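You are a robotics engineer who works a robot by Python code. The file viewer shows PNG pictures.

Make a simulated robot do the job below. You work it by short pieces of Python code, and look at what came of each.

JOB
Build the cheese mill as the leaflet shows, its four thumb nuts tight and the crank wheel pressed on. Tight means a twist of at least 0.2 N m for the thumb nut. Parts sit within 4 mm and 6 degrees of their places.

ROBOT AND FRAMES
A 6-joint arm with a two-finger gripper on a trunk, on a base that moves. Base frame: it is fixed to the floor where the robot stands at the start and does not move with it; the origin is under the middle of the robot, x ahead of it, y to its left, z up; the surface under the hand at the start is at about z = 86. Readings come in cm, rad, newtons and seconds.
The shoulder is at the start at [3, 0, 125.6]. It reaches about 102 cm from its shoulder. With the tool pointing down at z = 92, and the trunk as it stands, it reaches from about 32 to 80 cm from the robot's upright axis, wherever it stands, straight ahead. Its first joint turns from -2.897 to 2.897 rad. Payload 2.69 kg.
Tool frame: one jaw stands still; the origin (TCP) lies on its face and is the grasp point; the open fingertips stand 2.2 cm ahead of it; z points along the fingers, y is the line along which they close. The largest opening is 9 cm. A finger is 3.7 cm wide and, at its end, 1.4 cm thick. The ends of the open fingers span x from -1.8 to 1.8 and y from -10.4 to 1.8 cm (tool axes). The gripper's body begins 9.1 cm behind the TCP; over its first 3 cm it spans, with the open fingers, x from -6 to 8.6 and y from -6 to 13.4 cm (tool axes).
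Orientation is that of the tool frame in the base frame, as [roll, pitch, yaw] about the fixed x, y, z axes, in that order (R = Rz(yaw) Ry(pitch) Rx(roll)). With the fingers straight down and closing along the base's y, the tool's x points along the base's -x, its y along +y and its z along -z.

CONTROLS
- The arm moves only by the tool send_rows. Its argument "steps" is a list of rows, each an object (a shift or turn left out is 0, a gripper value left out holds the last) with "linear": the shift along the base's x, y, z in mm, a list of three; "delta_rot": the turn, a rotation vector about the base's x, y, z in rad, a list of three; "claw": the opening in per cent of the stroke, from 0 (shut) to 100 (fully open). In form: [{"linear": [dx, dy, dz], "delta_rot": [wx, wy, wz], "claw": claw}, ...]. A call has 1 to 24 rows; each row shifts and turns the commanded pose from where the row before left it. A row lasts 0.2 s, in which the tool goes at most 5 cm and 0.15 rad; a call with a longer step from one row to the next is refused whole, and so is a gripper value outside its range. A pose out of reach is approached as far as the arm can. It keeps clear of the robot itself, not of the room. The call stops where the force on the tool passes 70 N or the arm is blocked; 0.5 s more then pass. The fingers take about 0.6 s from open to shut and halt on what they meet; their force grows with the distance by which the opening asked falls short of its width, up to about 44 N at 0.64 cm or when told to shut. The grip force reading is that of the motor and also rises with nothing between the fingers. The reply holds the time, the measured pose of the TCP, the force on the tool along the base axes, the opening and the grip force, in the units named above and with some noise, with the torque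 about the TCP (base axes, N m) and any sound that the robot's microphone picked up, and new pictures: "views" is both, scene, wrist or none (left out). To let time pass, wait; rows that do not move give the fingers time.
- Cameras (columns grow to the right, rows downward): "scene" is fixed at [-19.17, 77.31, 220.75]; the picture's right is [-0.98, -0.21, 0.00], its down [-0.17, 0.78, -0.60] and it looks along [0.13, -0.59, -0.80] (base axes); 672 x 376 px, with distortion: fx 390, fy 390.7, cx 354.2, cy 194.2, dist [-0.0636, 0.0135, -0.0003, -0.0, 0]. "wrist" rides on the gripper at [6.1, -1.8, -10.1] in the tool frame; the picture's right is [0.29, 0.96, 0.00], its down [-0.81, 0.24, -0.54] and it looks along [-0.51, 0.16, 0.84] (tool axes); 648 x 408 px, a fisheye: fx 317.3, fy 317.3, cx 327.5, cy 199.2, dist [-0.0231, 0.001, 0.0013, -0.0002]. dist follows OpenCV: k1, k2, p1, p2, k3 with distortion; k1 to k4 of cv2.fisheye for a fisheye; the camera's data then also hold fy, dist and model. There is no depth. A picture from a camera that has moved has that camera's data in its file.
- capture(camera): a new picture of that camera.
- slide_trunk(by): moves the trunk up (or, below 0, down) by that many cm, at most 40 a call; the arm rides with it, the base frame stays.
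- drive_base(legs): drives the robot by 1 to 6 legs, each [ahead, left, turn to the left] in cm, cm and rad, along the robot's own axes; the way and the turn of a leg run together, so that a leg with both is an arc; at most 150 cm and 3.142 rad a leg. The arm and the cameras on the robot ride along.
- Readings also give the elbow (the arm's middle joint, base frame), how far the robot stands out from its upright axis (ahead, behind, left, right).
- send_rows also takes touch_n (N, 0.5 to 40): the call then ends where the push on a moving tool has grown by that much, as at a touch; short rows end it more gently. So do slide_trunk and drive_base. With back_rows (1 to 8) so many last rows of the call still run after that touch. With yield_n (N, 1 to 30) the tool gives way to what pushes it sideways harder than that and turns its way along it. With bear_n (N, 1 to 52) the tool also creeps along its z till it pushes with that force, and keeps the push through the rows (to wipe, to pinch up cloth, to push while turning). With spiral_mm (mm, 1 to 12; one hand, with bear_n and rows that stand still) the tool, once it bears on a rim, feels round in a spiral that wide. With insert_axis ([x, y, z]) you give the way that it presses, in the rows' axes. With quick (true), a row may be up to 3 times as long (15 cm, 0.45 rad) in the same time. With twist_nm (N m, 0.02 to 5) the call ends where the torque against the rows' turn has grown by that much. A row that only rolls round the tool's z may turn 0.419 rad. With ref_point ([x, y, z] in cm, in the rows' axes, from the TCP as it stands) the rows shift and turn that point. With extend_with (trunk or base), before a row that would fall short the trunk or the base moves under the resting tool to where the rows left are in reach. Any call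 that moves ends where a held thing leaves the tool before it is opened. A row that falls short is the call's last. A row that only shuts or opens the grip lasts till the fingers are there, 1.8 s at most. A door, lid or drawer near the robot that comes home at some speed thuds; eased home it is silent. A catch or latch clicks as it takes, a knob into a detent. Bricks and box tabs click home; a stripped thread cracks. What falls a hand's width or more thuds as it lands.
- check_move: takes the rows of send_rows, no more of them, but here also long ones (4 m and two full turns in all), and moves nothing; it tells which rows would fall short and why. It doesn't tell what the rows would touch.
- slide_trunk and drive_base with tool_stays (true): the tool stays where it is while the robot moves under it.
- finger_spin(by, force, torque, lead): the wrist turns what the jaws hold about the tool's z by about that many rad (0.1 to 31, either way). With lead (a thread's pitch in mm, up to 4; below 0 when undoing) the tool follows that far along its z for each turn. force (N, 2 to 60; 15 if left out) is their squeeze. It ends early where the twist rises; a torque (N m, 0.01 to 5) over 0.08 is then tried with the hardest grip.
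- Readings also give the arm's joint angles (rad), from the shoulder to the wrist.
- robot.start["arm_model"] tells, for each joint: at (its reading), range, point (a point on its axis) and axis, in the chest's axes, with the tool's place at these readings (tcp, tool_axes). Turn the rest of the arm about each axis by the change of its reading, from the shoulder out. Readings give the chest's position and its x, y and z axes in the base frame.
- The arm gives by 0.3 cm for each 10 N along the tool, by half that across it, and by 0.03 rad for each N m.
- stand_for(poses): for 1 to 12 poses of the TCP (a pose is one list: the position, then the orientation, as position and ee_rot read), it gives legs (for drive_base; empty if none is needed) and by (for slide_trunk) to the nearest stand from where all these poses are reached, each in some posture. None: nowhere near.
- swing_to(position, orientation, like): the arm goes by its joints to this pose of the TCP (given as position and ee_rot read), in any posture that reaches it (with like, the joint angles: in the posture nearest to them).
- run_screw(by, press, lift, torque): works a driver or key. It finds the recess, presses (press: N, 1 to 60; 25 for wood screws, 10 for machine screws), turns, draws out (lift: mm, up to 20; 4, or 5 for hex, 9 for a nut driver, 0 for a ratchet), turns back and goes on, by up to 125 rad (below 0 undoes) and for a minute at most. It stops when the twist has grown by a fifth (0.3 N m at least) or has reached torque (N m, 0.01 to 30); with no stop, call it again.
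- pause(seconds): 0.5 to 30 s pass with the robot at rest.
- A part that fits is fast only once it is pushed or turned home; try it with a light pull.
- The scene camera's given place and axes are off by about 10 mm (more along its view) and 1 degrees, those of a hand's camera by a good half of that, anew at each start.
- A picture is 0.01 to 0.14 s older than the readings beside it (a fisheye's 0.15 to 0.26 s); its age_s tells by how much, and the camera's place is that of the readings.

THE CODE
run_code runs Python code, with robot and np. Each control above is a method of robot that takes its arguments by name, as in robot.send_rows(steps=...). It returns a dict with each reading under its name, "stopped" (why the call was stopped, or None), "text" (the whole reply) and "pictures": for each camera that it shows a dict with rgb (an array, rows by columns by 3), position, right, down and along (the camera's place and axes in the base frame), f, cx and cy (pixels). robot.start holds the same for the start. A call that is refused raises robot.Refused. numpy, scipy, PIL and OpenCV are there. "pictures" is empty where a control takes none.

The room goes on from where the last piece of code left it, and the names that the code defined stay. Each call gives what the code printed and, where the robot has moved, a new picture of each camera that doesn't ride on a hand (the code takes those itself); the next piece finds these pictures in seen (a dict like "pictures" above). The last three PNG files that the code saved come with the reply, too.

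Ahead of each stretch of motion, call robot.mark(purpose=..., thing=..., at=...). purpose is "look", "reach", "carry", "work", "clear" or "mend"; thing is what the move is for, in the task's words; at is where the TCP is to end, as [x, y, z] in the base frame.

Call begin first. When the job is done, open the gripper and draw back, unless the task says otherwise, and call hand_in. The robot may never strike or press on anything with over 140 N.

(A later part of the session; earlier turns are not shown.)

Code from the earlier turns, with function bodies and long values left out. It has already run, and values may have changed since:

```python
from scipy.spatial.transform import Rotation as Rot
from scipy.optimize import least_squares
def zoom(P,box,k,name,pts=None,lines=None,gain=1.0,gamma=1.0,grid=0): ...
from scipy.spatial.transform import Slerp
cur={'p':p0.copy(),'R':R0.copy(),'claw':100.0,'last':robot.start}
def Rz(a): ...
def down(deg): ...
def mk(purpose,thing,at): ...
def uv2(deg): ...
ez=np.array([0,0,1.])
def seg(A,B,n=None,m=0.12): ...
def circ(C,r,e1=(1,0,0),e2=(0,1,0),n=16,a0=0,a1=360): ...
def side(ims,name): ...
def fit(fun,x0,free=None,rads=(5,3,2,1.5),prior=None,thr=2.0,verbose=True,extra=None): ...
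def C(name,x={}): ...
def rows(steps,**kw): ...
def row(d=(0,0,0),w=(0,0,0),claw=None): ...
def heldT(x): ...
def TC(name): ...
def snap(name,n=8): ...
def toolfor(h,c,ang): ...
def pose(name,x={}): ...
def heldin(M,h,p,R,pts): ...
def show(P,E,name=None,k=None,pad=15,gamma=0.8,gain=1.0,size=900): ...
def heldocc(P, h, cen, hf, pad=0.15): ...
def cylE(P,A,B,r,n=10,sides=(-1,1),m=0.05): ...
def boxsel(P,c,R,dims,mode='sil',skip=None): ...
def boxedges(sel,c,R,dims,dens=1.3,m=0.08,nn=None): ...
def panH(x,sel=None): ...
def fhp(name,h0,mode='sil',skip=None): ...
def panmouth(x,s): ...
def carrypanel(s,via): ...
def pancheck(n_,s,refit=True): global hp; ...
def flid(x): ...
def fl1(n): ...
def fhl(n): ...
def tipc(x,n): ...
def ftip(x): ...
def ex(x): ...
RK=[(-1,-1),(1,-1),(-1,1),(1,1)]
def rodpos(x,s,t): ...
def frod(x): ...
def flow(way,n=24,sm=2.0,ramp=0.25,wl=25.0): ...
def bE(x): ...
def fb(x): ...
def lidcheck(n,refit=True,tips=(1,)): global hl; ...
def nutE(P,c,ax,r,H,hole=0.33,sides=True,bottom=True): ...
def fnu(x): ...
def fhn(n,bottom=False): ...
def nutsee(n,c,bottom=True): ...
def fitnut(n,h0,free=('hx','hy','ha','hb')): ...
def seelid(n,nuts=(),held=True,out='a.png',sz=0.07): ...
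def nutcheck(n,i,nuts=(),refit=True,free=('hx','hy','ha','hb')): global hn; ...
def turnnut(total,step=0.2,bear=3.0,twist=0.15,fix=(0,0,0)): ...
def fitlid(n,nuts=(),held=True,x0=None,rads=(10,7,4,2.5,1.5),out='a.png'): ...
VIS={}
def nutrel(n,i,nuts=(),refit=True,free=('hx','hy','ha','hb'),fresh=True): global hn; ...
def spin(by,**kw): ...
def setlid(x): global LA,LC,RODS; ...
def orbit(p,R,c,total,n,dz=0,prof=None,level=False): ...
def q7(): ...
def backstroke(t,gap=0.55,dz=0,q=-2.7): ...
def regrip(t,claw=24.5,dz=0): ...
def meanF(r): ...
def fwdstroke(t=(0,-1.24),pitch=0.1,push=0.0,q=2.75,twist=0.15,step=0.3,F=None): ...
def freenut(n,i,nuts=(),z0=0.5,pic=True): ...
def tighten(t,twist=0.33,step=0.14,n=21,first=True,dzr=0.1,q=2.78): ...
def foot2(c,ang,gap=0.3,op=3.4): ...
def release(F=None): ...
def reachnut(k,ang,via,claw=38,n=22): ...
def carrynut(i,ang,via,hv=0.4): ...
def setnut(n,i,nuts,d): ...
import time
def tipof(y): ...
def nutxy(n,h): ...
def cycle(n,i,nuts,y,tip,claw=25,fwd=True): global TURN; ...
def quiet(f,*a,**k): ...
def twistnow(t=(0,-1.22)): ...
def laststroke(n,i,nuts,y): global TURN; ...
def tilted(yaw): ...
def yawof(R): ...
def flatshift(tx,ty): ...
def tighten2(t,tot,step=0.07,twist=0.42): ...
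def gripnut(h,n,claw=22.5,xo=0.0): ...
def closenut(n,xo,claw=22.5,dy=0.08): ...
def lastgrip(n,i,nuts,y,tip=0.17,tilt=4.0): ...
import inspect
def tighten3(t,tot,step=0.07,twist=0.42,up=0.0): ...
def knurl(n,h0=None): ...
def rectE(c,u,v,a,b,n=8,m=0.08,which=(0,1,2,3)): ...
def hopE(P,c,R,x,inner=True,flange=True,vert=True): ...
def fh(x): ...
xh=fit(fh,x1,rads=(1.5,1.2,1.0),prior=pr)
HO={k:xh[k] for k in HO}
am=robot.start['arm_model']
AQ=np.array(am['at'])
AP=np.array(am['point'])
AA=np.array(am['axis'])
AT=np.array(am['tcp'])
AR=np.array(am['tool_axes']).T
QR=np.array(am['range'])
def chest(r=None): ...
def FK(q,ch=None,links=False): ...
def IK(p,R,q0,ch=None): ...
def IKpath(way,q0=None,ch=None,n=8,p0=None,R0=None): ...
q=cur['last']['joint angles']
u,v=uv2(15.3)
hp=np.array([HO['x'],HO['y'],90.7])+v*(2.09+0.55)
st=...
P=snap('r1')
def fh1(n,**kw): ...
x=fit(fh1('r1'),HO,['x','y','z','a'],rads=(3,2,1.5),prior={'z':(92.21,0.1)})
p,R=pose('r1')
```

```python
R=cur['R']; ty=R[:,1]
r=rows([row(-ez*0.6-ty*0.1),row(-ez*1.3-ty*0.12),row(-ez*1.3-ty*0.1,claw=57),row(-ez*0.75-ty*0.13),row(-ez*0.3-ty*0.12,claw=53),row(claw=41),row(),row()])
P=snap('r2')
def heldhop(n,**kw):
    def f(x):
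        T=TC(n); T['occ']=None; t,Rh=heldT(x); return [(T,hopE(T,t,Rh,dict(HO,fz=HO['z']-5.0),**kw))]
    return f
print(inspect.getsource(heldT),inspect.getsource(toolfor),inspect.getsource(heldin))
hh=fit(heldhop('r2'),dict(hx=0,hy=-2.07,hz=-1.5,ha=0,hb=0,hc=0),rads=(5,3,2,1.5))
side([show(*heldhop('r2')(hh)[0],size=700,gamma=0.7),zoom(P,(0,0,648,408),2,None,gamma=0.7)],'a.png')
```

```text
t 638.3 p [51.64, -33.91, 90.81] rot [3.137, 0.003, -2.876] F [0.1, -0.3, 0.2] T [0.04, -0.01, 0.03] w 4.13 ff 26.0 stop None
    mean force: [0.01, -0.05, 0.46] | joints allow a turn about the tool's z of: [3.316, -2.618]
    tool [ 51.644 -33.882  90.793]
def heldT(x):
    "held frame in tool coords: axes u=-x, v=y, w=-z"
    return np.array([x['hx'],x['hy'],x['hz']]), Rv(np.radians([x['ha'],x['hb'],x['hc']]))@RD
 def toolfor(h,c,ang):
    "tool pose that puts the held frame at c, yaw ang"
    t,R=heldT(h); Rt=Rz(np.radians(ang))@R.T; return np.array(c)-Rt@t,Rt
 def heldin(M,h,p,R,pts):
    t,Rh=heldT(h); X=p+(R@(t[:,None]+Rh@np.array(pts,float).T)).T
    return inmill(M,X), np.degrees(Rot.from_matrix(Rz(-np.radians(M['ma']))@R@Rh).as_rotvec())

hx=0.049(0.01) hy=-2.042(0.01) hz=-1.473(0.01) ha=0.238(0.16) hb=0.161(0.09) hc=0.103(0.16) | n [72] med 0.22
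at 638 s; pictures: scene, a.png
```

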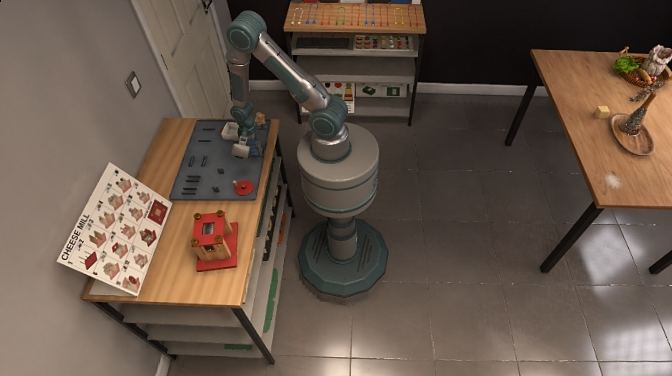

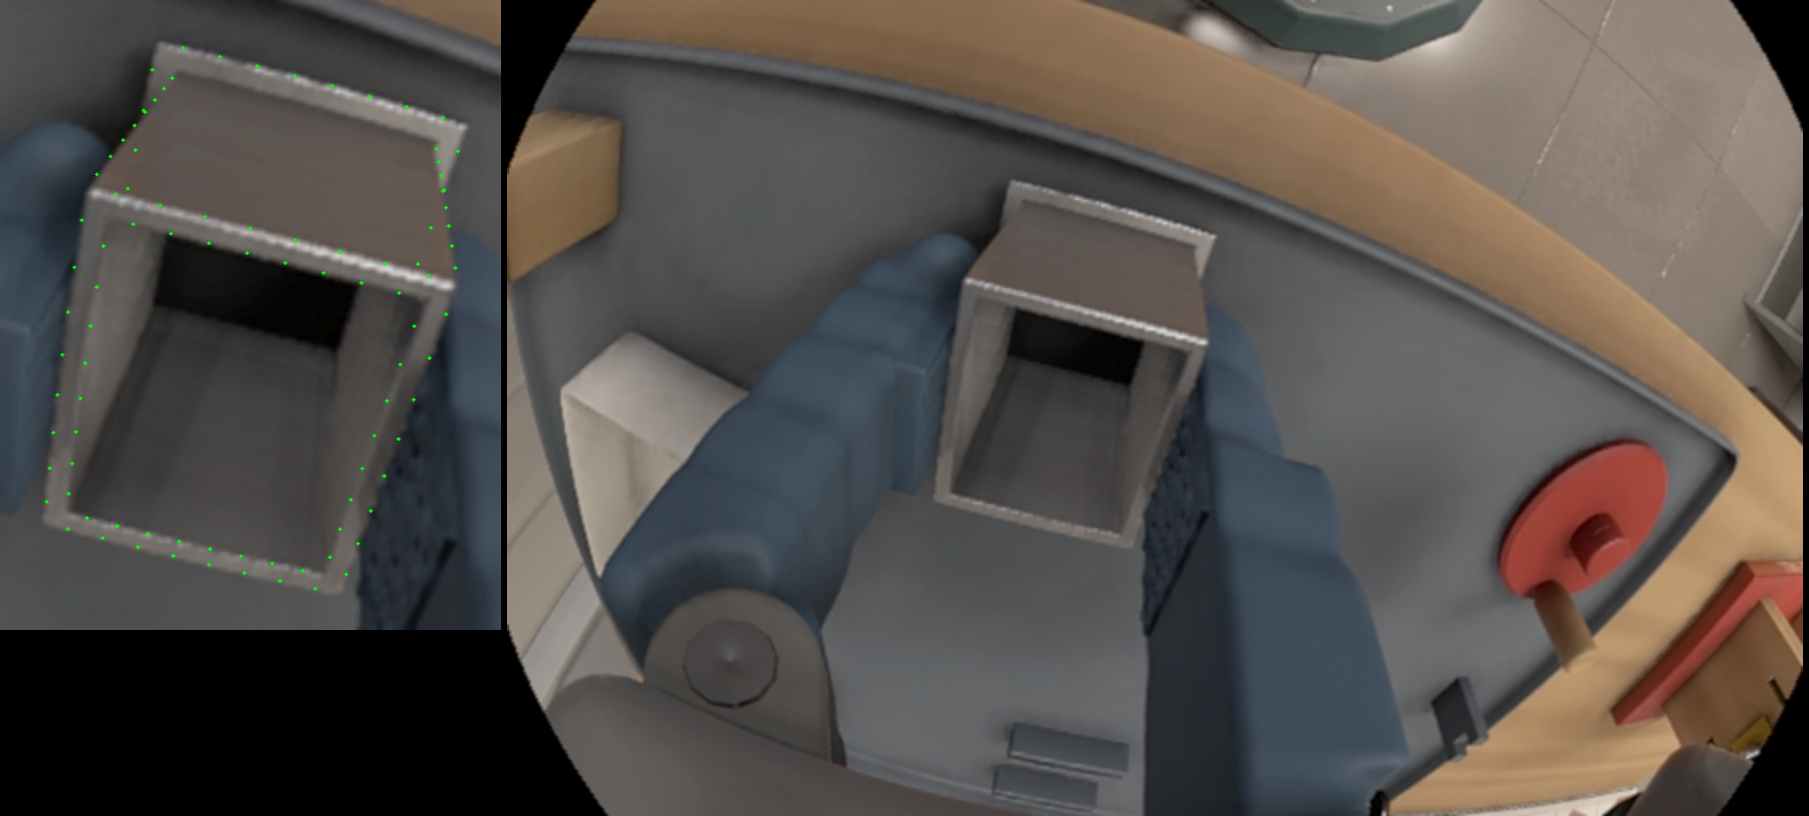

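```python
p=cur['p'].copy(); LC2=np.array([48.55,14.61,99.95])
pt,Rt=toolfor(hh,LC2+ez*(5.9+0.9),110.45); Rt=down(110.45)
st,pp=flow([(p+[0,0.5,6],down(18)),(p+[-1.2,17,16],down(50)),(pt+[0.6,-7,4.0],down(103)),(pt+ez*2.4,Rt),(pt+ez*0.6,Rt)],24,sm=2.0,ramp=(0.14,0.22),wl=18)
print(robot.check_move(steps=st)['text'])
mk('carry','hopper',pt-ez*1.5); r=rows(st); assert not r['stopped']
d=pt-cur['p']; r=rows([row(d*0.4),row(d*0.35),row(d*0.25),row(),row()]); print(cur['p']-pt,r['joint angles'])
def fitlid2(n,occ=(),x0=None,rads=(6,4,2.5,1.5),out='a.png',inner=True):
    def fn(x):
        P=C(n); c=np.array([x['x'],x['y'],x['z']]); u,v=uv2(x['a']); f=lambda a,b:c+u*a+v*b
        oc=[(f(RK[i][0]*4.19,RK[i][1]*5.49)+ez*0.6,np.eye(3),(1.35,1.35,0.7)) for i in range(4)]+list(occ)
        P['occ']=oc; E=[]; cam=(P['position']-c)
        for a,b,m in ((5.505,6.8,22),(2.15,2.553,10))[:2 if inner else 1]:
            for A,B,vis_ in ((f(-a,-b),f(-a,b),cam@u<-a),(f(a,-b),f(a,b),cam@u>a),(f(-a,-b),f(a,-b),cam@v<-b),(f(-a,b),f(a,b),cam@v>b)):
                dz=-ez*0.73*(m==22 and VIS.setdefault((n,len(E)),vis_)); E.append(seg(A+dz,B+dz,m,0.04))
        return [(P,E)]
    x=fit(fn,x0 or dict(x=LC2[0],y=LC2[1],z=LC2[2],a=20.45),prior={'z':(99.95,0.07)},rads=rads)
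    if out: show(*fn(x)[0],out,size=1100,gamma=0.7)
    return x
def hoprel(n,fresh=True):
    global hh
    if fresh: snap(n)
    hh=fit(heldhop(n),hh,rads=(3,2,1.5)); P=C(n)
    x=fitlid2(n,[heldocc(P,hh,(0,0,-2.95),(2.5,2.1,2.95),0.1),heldocc(P,hh,(0,0,-5.15),(2.9,2.5,0.15),0.1)])
    p,R=pose(n); t,Rh=heldT(hh); b=p+R@(t-Rh[:,2]*5.9); u,v=uv2(x['a']); d=b-np.array([x['x'],x['y'],x['z']])
    e=np.degrees(Rot.from_matrix(R@Rh@Rz(np.radians(x['a']+90)).T).as_rotvec())
    print('hopper bottom - hole: u,v,z',np.round([d@u,d@v,d[2]],3),'world',d,'rot err deg',e); return d,e
d,e=hoprel('r3')
```

```text
flow max step 2.86 max turn 0.109
every row is in reach
t 644.1 p [46.46, 13.72, 105.84] rot [3.139, -0.003, -1.217] F [0.6, 0.3, -0.6] T [0.04, -0.01, -0.02] w 4.13 ff 26.3 stop None
    joints allow a turn about the tool's z of: [4.014, -1.92]
    tool [ 46.444  13.814 105.788]
t 645.2 p [46.75, 13.99, 105.46] rot [3.139, -0.003, -1.217] F [-0.7, 0.2, -1.1] T [-0.02, 0.04, 0.01] w 4.13 ff 25.3 stop None
    mean force: [0.01, 0.49, -1.19] | joints allow a turn about the tool's z of: [4.014, -1.92]
    tool [ 46.815  14.057 105.4  ]
[0.201 0.115 0.114] [-0.934, 0.585, 0.0, 1.738, 0.0, 0.82, -0.99]
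hx=0.017(0.01) hy=-2.037(0.00) hz=-1.466(0.01) ha=0.422(0.15) hb=0.205(0.10) hc=0.217(0.14) | n [78] med 0.19
x=48.588(0.01) y=14.683(0.01) z=99.916(0.02) a=20.468(0.14) | n [34] med 0.09
hopper bottom - hole: u,v,z [ 0.186 -0.028  1.044] world [0.184 0.039 1.044] rot err deg [-0.309 -0.374 -0.412]
at 645 s; pictures: scene, a.png
```

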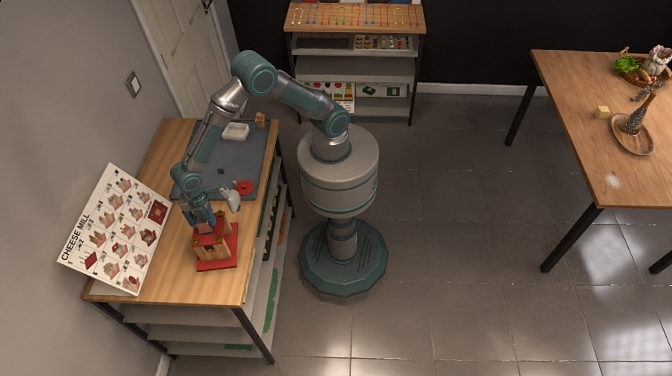

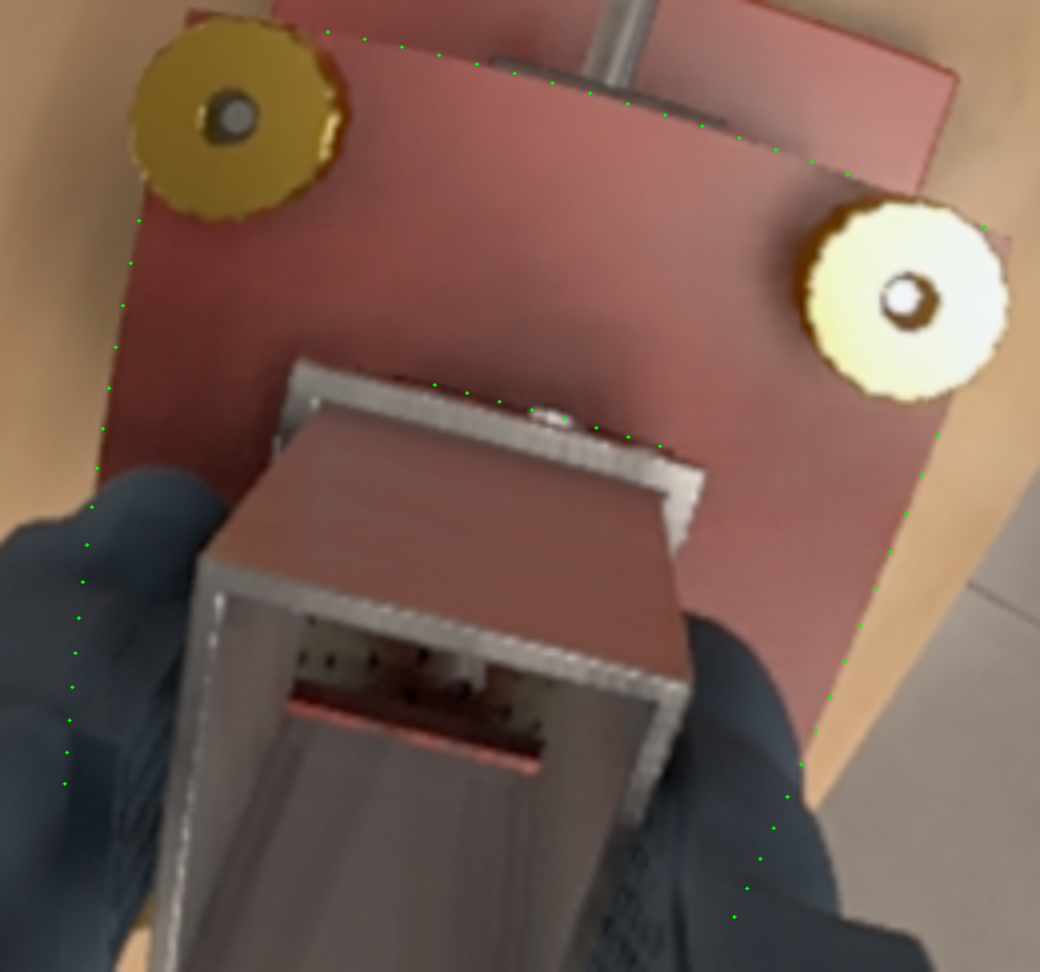

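```python
w=-np.radians(e); c=cur['R']@[hh['hx'],hh['hy'],4.4]; dd=-np.array([d[0],d[1],0])-np.cross(w,c); dd[2]=0; p0=cur['p'].copy()
r=rows([row(dd*0.5-ez*0.15,w*0.5),row(dd*0.4-ez*0.2,w*0.5),row(-ez*0.2),row(-ez*0.2)]+[row(-ez*0.14)]*9,touch_n=3.5)
time.sleep(0.3); print('went',cur['p']-p0); d,e=hoprel('r4')
```

```text
t 648.2 p [46.58, 13.85, 103.75] rot [3.137, 0.005, -1.207] F [-0.5, 0.1, -1.9] T [0.01, -0.02, 0.01] w 4.13 ff 25.7 stop stopped in row 12: the force on the tool changed by as much as was asked; the commanded pose now lies on the row's line, as far along as the tool got
    joints allow a turn about the tool's z of: [4.014, -1.92] | stopped in row 12: the force on the tool changed by as much as was asked; the commanded pose now lies on the row's line, as far along as the tool got
    tool [ 46.593  13.923 103.748]
went [-0.221 -0.133 -1.652]
hx=0.017(0.01) hy=-2.031(0.00) hz=-1.465(0.01) ha=0.410(0.15) hb=0.119(0.10) hc=0.166(0.14) | n [82] med 0.19
x=48.482(0.01) y=14.637(0.01) z=99.879(0.02) a=20.348(0.14) | n [32] med 0.14
hopper bottom - hole: u,v,z [ 0.032  0.003 -0.576] world [ 0.029  0.014 -0.576] rot err deg [ 0.269 -0.034  0.297]
at 648 s; pictures: scene, a.png
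```

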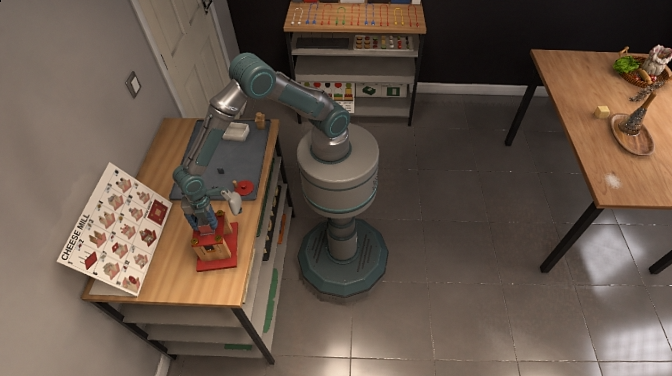

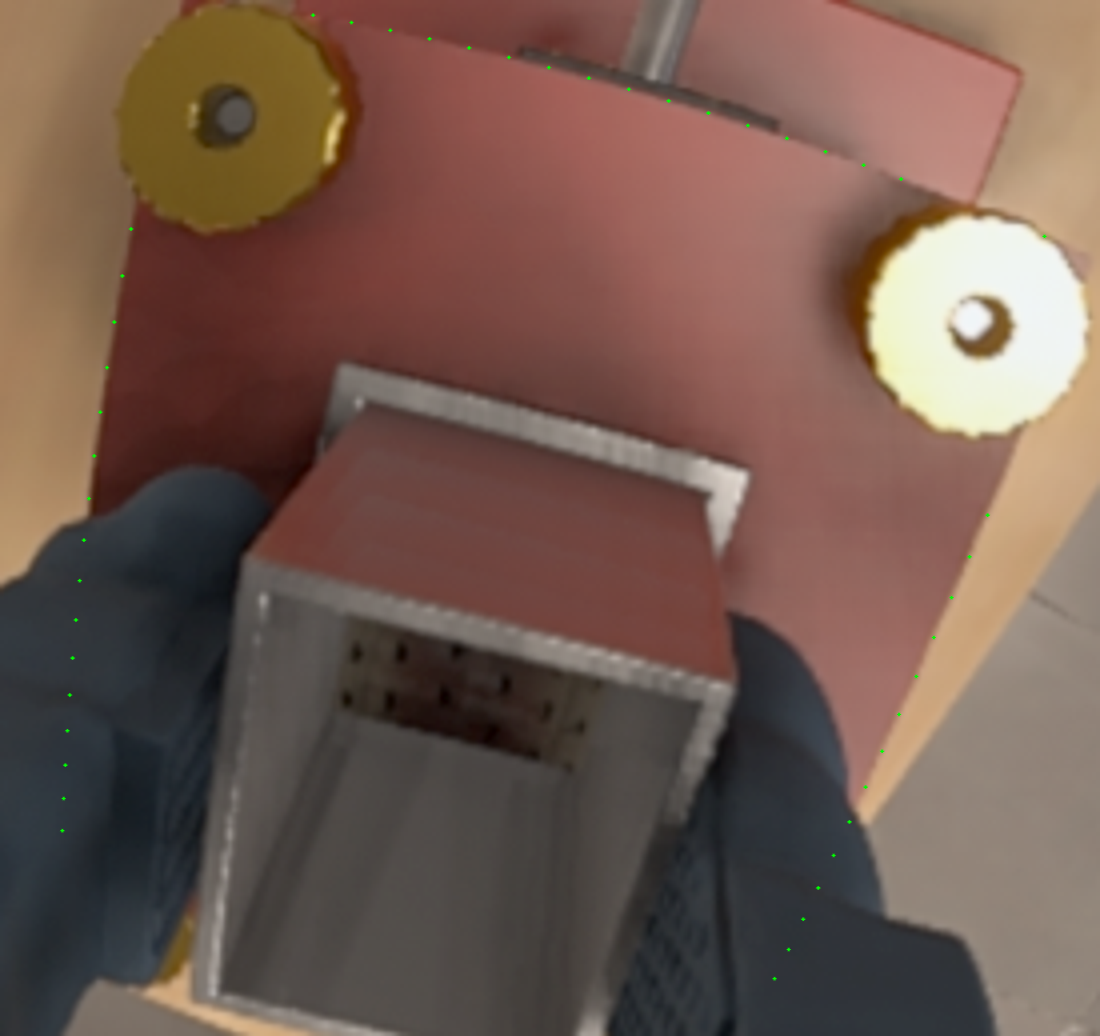

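```python
p0=cur['p'].copy(); r=rows([row(-ez*0.1)]*3+[row(),row()]); print('went',cur['p']-p0); d,e=hoprel('r5')
```

```text
t 649.3 p [46.61, 13.85, 103.73] rot [3.14, 0.004, -1.211] F [-1.5, -0.6, 5.7] T [-0.09, -0.05, 0.0] w 4.13 ff 25.6 stop None
    mean force: [-0.86, 0.05, 5.44] | joints allow a turn about the tool's z of: [4.014, -1.92]
    tool [ 46.692  13.906 103.695]
went [ 0.099 -0.017 -0.052]
hx=0.014(0.01) hy=-2.036(0.00) hz=-1.461(0.01) ha=0.333(0.15) hb=0.105(0.10) hc=0.118(0.15) | n [80] med 0.22
x=48.562(0.01) y=14.629(0.01) z=99.862(0.02) a=20.284(0.14) | n [32] med 0.11
hopper bottom - hole: u,v,z [ 0.059 -0.025 -0.609] world [ 0.064 -0.003 -0.609] rot err deg [ 0.179 -0.203  0.278]
at 649 s; pictures: scene, a.png
```

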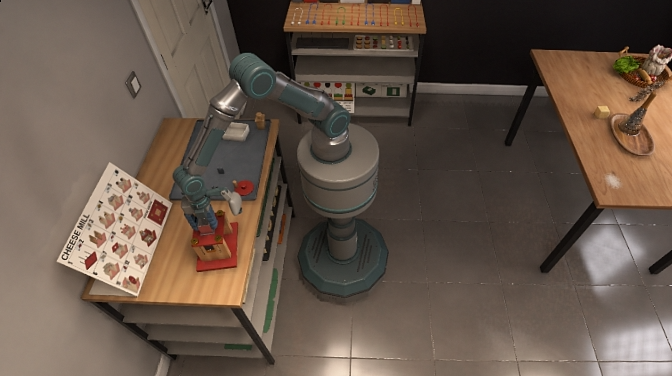

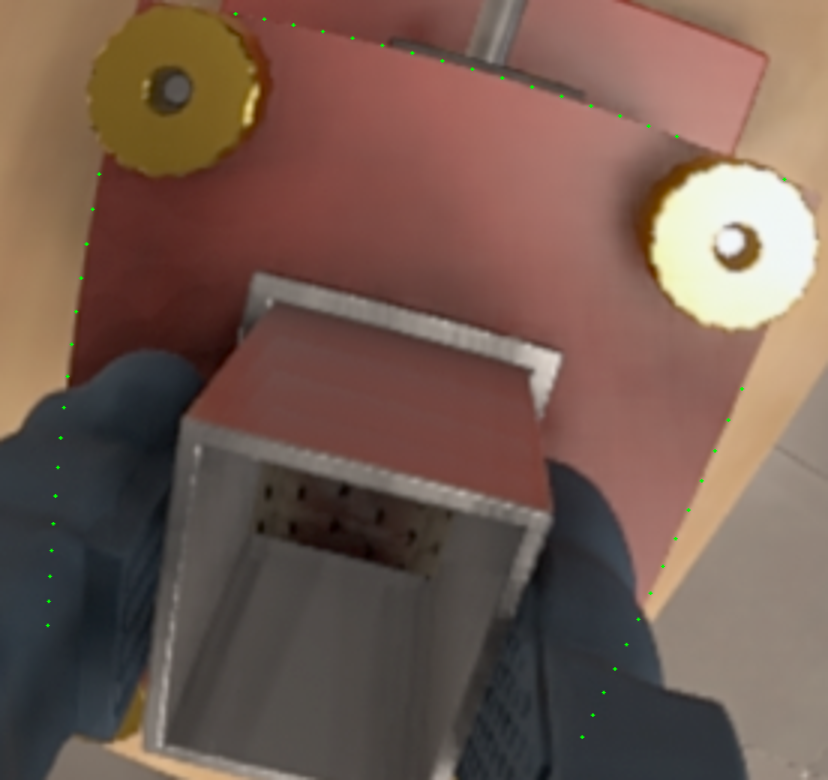

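```python
PU=dict(x=55.6,y=-53.5,a=10,cz=92.36,CX=4.2,CY=5.0,ct=0.45,BX=3.4,BY=4.2,kr=1.4,kz=94.55,kh=1.2,nr=0.85)
def pushL(x):
    u,v=uv2(x['a']); c=np.array([x['x'],x['y'],0]); L=[]
    def box(a,b,z0,z1):
        Q=[c+u*s*a/2+v*t*b/2 for s,t in((-1,-1),(1,-1),(1,1),(-1,1),(-1,-1))]
        return [[q+ez*z0 for q in Q],[q+ez*z1 for q in Q]]+[[q+ez*z0,q+ez*z1] for q in Q[:4]]
    L+=box(x['CX'],x['CY'],x['cz']-x['ct'],x['cz'])+[(l,(255,255,0)) for l in box(x['BX'],x['BY'],86.33,x['cz']-x['ct'])]
    for z in (x['kz'],x['kz']-x['kh']): L.append((circ(c+ez*z,x['kr'],n=25,a1=359.9)[0],(0,255,255)))
    return L
def showpush(x):
    side([zoom(C('q1'),(260,0,500,130),4,None,lines=pushL(x)),zoom(C('r1'),(0,30,110,140),7,None,lines=pushL(x))],'a.png')
    side([zoom(C('o1'),(565,240,648,350),8,None,lines=pushL(x)),zoom(C('q2b'),(250,0,520,140),4,None,lines=pushL(x))],'b.png')
showpush(PU)
```

```text
at 649 s; pictures: a.png, b.png
```

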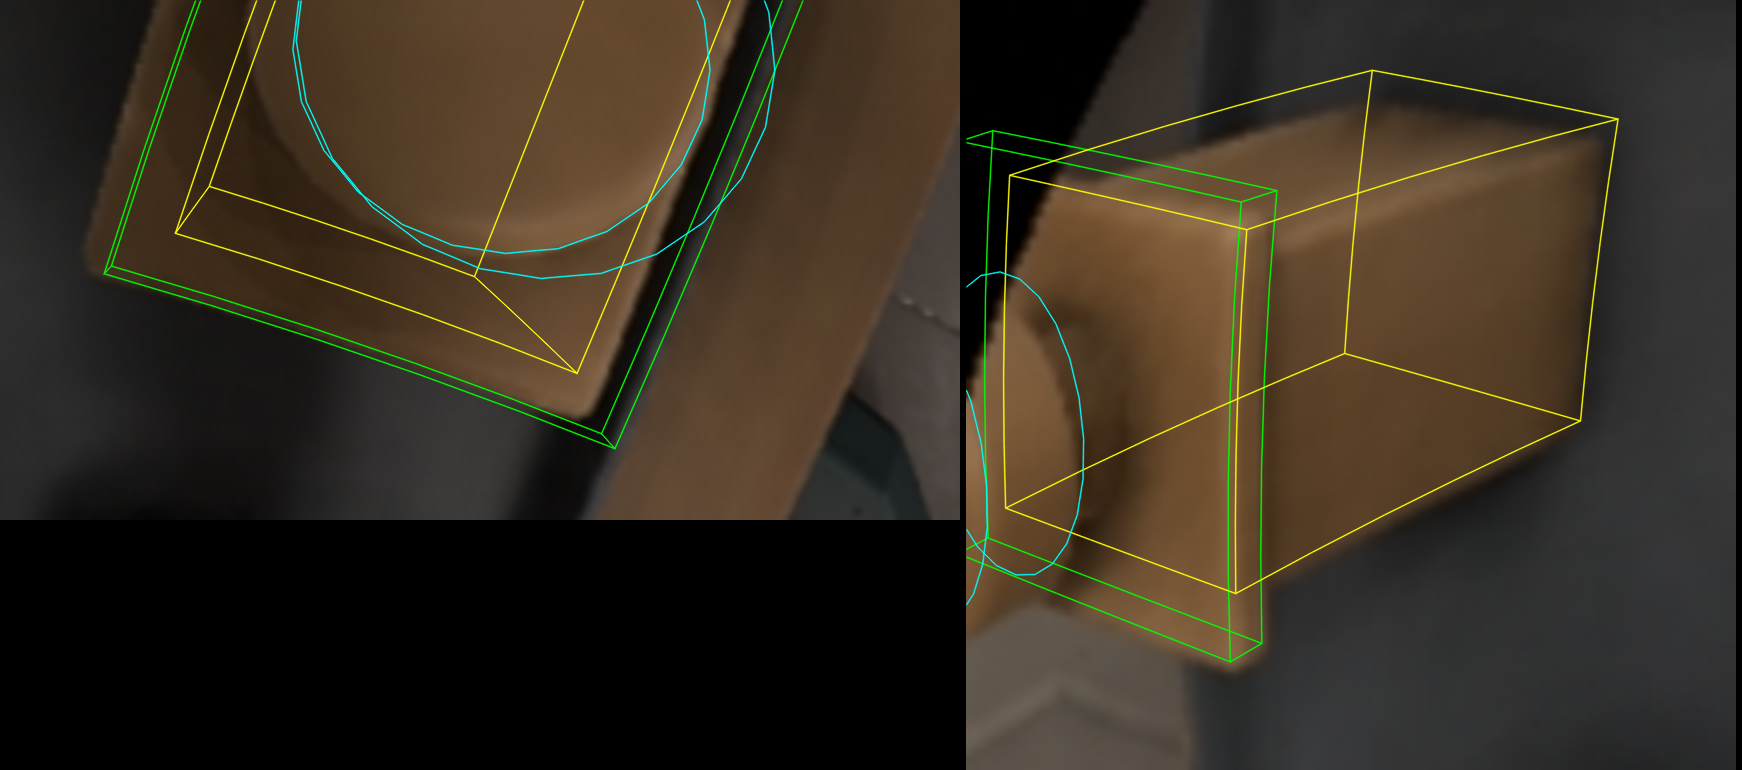

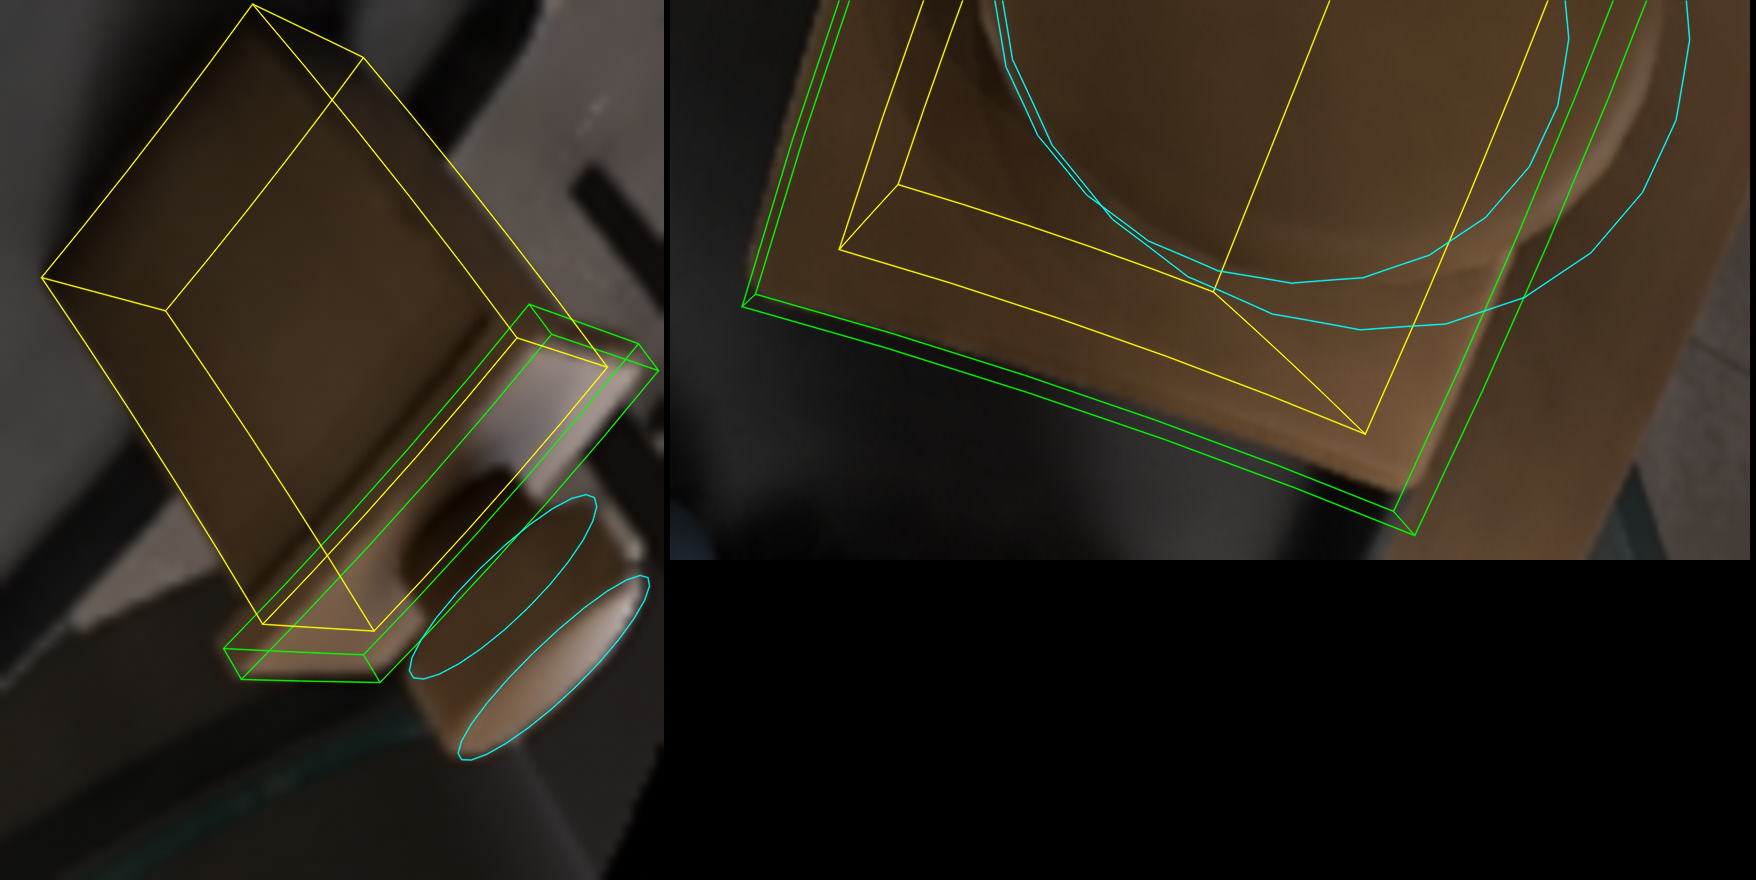

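```python
def pushE(P,key,c,R,x,block=True,knob=True,cap=True):
    "c: cap top centre; R columns short,long,up"
    u,v,w=R.T; E=[]; H=x['cz']-x['ct']-86.33
    cc=c-w*x['ct']/2; dc=(x['CX'],x['CY'],x['ct']); cb=c-w*(x['ct']+H/2); db=(x['BX'],x['BY'],H); kt=x['kz']-x['cz']
    if (key,'c') not in VIS: VIS[key,'c']=[e for e in boxsel(P,cc,R,dc,'sil') if e[0]!=2]; VIS[key,'b']=[e for e in boxsel(P,cb,R,db,'sil') if e[0]==2 or (e[3]==2 and e[4]<0)]
    if cap: E+=boxedges(VIS[key,'c'],cc,R,dc,nn=(10,10,0))
    if block: E+=boxedges(VIS[key,'b'],cb,R,db,nn=(6,6,10))
    if knob:
        d=R.T@(P['position']-(c+w*kt)); az=VIS.setdefault((key,'az'),np.degrees(np.arctan2(d[1],d[0]))); out=VIS.setdefault((key,'o'),np.hypot(*d[:2])>x['kr']*1.5)
        if out: E+=cylE(P,c+w*(kt-x['kh']),c+w*kt,x['kr'],4,m=0.25)+[circ(c+w*(kt-0.04),x['kr']-0.04,u,v,10,az+115,az+245),circ(c+w*(kt-x['kh']+0.04),x['kr']-0.04,u,v,10,az-60,az+60)]
        else: E+=[circ(c+w*(kt-0.12),x['kr'],u,v,24)]
    P['occ']=list(P.get('occ') or [])+[(cc,R,(x['CX']/2-0.08,x['CY']/2-0.08,x['ct']/2-0.08)),(c+w*(kt-x['kh']/2),R,(x['kr']*0.68,x['kr']*0.68,x['kh']/2-0.1))]
    return E
names=('q1','q2','q2b','r1','r2','o1','o3')
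def fp(x):
    o=[]
    for n in names:
        P=C(n,x); P['occ']=None; u,v=uv2(x['a']); o.append((P,pushE(P,('pu',n),np.array([x['x'],x['y'],x['cz']]),np.c_[u,v,ez],x)))
    return o
x0=dict(PU,x=55.75,y=-53.5,a=11); pr={}
for n in names:
    for k in 'xyz': x0[n+'_'+k]=0; pr[n+'_'+k]=(0,0.1)
free=[k for k in x0 if k not in ('CX','CY','ct','BX','BY','kr','kz','kh','nr','cz')]
x1=fit(fp,x0,free,rads=(7,4,2.5),prior=pr)
pr.update(CX=(4.2,0.1),CY=(5,0.1),BX=(3.4,0.1),BY=(4.2,0.1),ct=(0.45,0.1),kh=(1.2,0.1))
xp=fit(fp,x1,[k for k in x0 if k!='nr'],rads=(3,2,1.5),prior=pr)
S=fp(xp); side([show(P,E,size=600,gamma=0.7) for P,E in (S[0],S[2],S[3])],'a.png'); side([show(P,E,size=700,gamma=0.7) for P,E in S[4:]],'b.png')
```

```text
x=55.801(0.04) y=-53.590(0.04) a=11.674(0.10) q1_x=-0.088(0.04) q1_y=-0.152(0.04) q1_z=0.197(0.02) q2_x=0.050(0.04) q2_y=0.018(0.04) q2_z=0.053(0.01) q2b_x=0.067(0.04) q2b_y=0.015(0.04) q2b_z=0.005(0.01) r1_x=-0.244(0.05) r1_y=0.213(0.05) r1_z=0.304(0.04) r2_x=-0.106(0.06) r2_y=0.118(0.06) r2_z=-0.029(0.07) o1_x=0.150(0.07) o1_y=-0.156(0.04) o1_z=0.125(0.02) o3_x=0.171(0.07) o3_y=-0.057(0.04) o3_z=0.175(0.02) | n [34, 27, 25, 47, 19, 78, 56] med 0.26
x=55.852(0.04) y=-53.538(0.04) a=11.870(0.09) cz=92.277(0.02) CX=4.121(0.02) CY=4.904(0.03) ct=0.478(0.02) BX=3.316(0.02) BY=4.113(0.02) kr=1.366(0.01) kz=94.607(0.03) kh=1.280(0.03) q1_x=-0.059(0.04) q1_y=-0.117(0.04) q1_z=-0.069(0.05) q2_x=0.064(0.04) q2_y=0.027(0.04) q2_z=-0.057(0.04) q2b_x=0.081(0.04) q2b_y=0.024(0.04) q2b_z=-0.094(0.03) r1_x=-0.065(0.05) r1_y=0.044(0.05) r1_z=0.047(0.05) r2_x=-0.056(0.05) r2_y=0.085(0.06) r2_z=-0.059(0.06) o1_x=-0.018(0.07) o1_y=-0.071(0.04) o1_z=-0.036(0.03) o3_x=0.054(0.07) o3_y=0.007(0.04) o3_z=0.024(0.03) | n [34, 27, 27, 48, 19, 78, 50] med 0.14
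at 649 s; pictures: a.png, b.png
```

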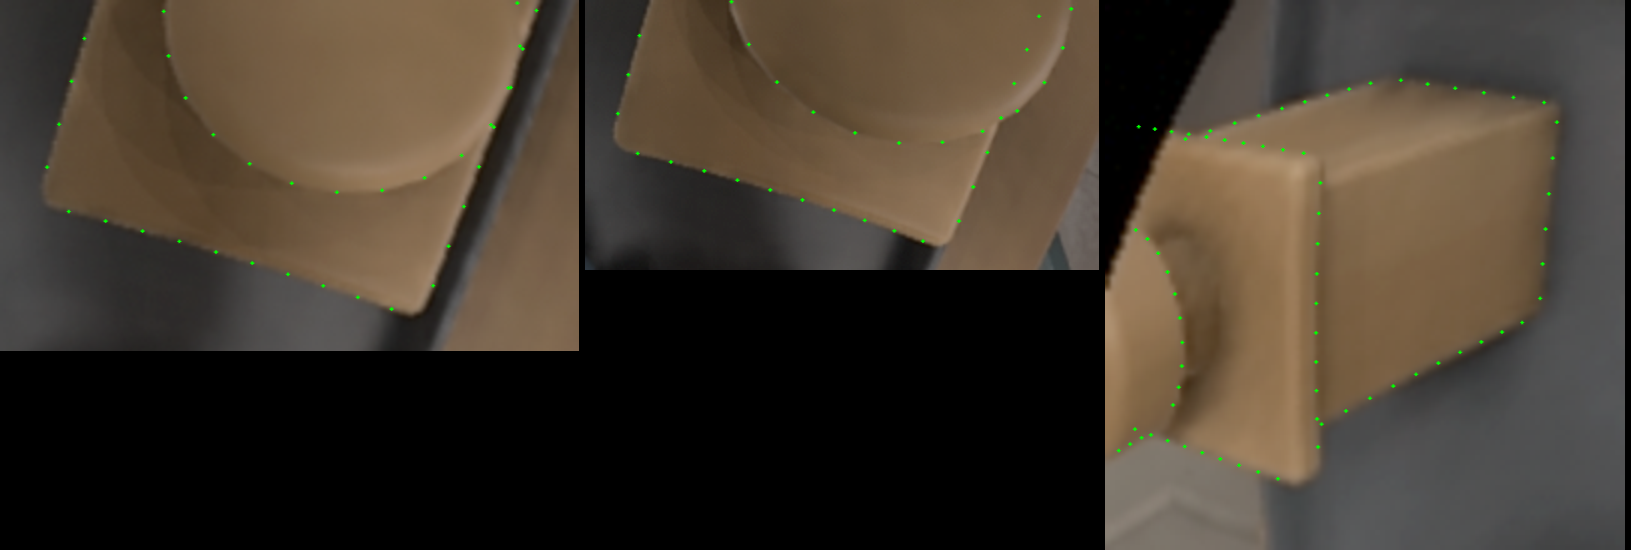

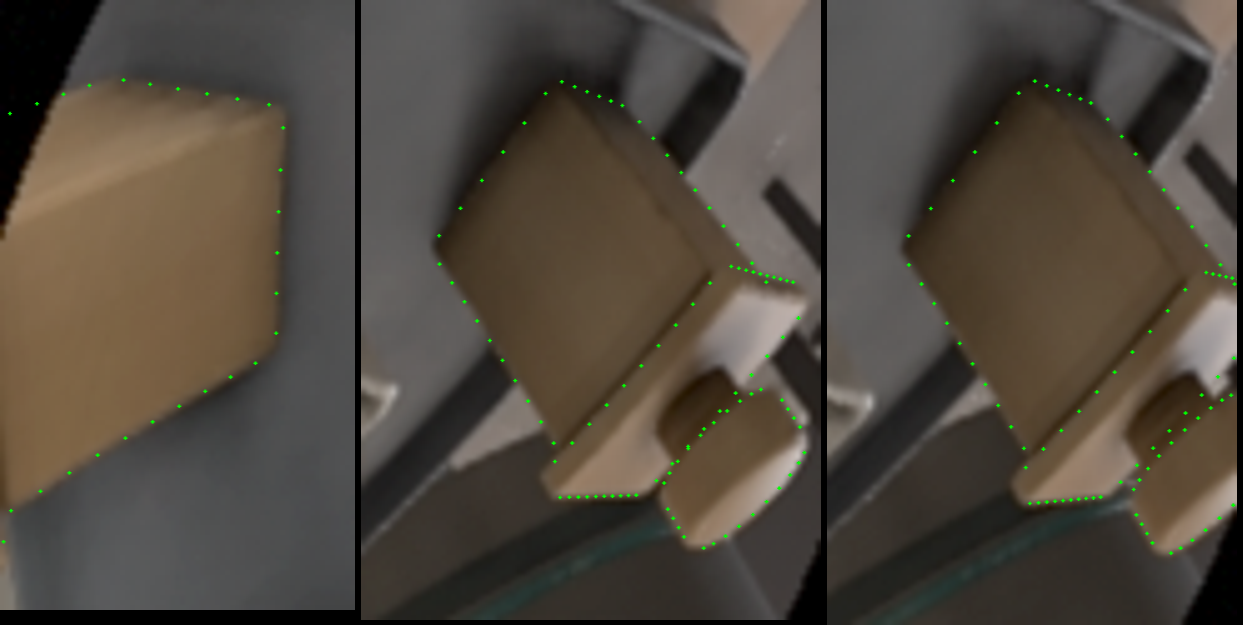

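```python
PU={k:xp[k] for k in PU}
R=cur['R']; ty=R[:,1]; mk('clear','hopper',cur['p']+ez*5)
r=rows([row(ez*0.15,claw=54),row(ty*0.25+ez*0.1,claw=58),row(ty*0.15+ez*0.8),row(ez*1.6)])
p=cur['p'].copy(); u,v=uv2(101.9); gp=np.array([PU['x'],PU['y'],PU['cz']+2.2+0.2])+v*(1.38+0.45)
st,pp=flow([(p+ez*3.6,down(110),58),(p+[1,-9,4.5],down(109),52),(gp+[-0.8,9,7.5],down(103),42),(gp+ez*4.6,down(101.9),42),(gp+ez*2.8,down(101.9),42)],22,sm=1.4,ramp=(0.08,0.25),wl=18)
print(robot.check_move(steps=st)['text']); print(pp[:5])
mk('reach','pusher',gp); r=rows(st+[row(),row()]); P=snap('r6')
def fp1(n):
    def f(x):
        P=C(n); P['occ']=None; u,v=uv2(x['a']); return [(P,pushE(P,('pu',n),np.array([x['x'],x['y'],x['z']]),np.c_[u,v,ez],PU))]
    return f
x=fit(fp1('r6'),dict(x=PU['x'],y=PU['y'],z=PU['cz'],a=PU['a']),rads=(5,3,2,1.5),prior={'z':(92.28,0.1)})
side([show(*fp1('r6')(x)[0],size=700,gamma=0.7),zoom(P,(0,0,648,408),2,None,gamma=0.7)],'a.png'); p,R=pose('r6'); tt=R.T@(np.array([x['x'],x['y'],x['z']])-p); print(tt,yawof(R))
```

```text
t 650.6 p [46.09, 13.85, 105.98] rot [3.138, 0.004, -1.211] F [-0.2, 0.0, 0.4] T [0.02, 0.01, 0.01] w 5.2 ff 0.0 stop None
    joints allow a turn about the tool's z of: [4.014, -1.92]
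    tool [ 46.173  13.821 105.953]
flow max step 3.94 max turn 0.011
every row is in reach
[[ 46.173  13.821 105.953]
 [ 46.179  13.765 107.603]
 [ 46.392  11.851 109.696]
 [ 46.819   8.005 110.133]
 [ 47.262   4.116 110.264]]
t 656.2 p [53.99, -53.81, 97.67] rot [3.141, 0.005, -1.359] F [0.1, 0.1, 0.0] T [-0.01, -0.02, 0.01] w 3.78 ff 0.0 stop None
    mean force: [0.0, 0.02, 0.29] | joints allow a turn about the tool's z of: [5.236, -0.698]
    tool [ 54.011 -53.807  97.601]
x=55.794(0.01) y=-53.388(0.01) z=92.309(0.03) a=12.251(0.20) | n [75] med 0.22
[-0.009 -1.835  5.291] 102.11619729319897
at 656 s; pictures: scene, a.png
```

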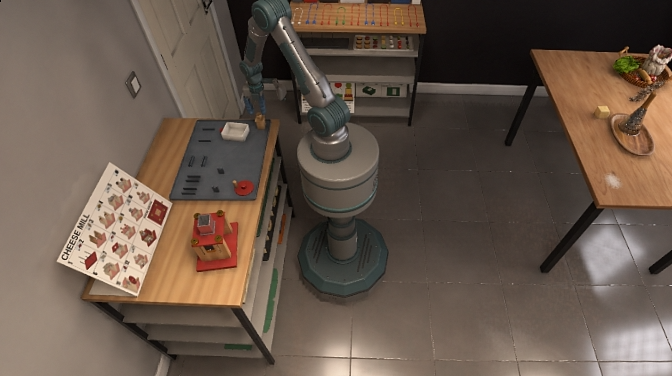

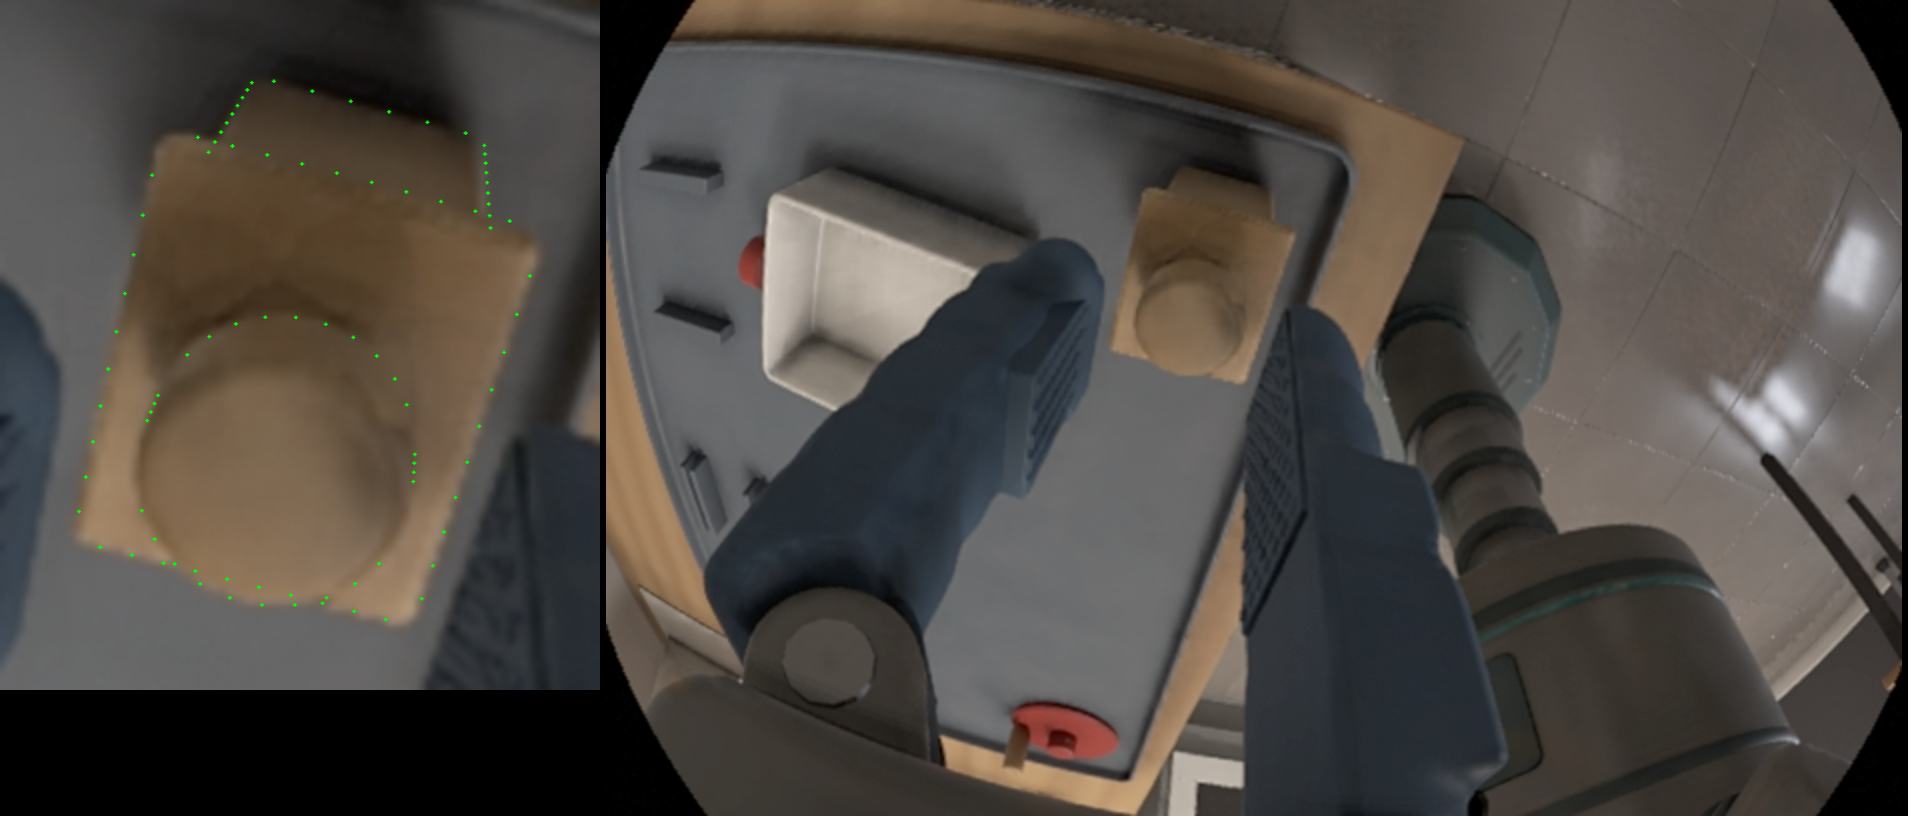

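```python
R=cur['R']; ty=R[:,1]
r=rows([row(-ez*0.5),row(-ez*1.0-ty*0.08),row(-ez*0.8-ty*0.08),row(-ez*0.4-ty*0.12),row(-ez*0.18-ty*0.12,claw=37),row(claw=26),row(),row()])
P=snap('r7')
RP=Rz(np.pi/2)  # pusher axes (short,long,up) in the held frame
def heldpush(n,**kw):
    def f(x):
        T=TC(n); T['occ']=None; t,Rh=heldT(x); return [(T,pushE(T,('hp',),t,Rh@RP,PU,**kw))]
    return f
hp_=fit(heldpush('r7'),dict(hx=0,hy=-1.35,hz=2.4,ha=0,hb=0,hc=0),rads=(5,3,2,1.5),prior={'ha':(0,0.5),'hb':(0,0.5)})
side([show(*heldpush('r7')(hp_)[0],size=700,gamma=0.7),zoom(P,(0,0,648,408),2,None,gamma=0.7)],'a.png')
```

```text
t 658.4 p [54.55, -53.87, 94.77] rot [3.139, 0.002, -1.36] F [-0.3, 0.1, 2.0] T [-0.04, 0.0, -0.02] w 2.65 ff 20.9 stop None
    mean force: [-0.56, 0.05, 1.39] | joints allow a turn about the tool's z of: [5.236, -0.698]
    tool [ 54.557 -53.879  94.813]
hx=0.031(0.01) hy=-1.360(0.01) hz=2.464(0.03) ha=0.949(0.15) hb=-0.262(0.13) hc=0.472(0.27) | n [63] med 0.27
at 658 s; pictures: scene, a.png
```

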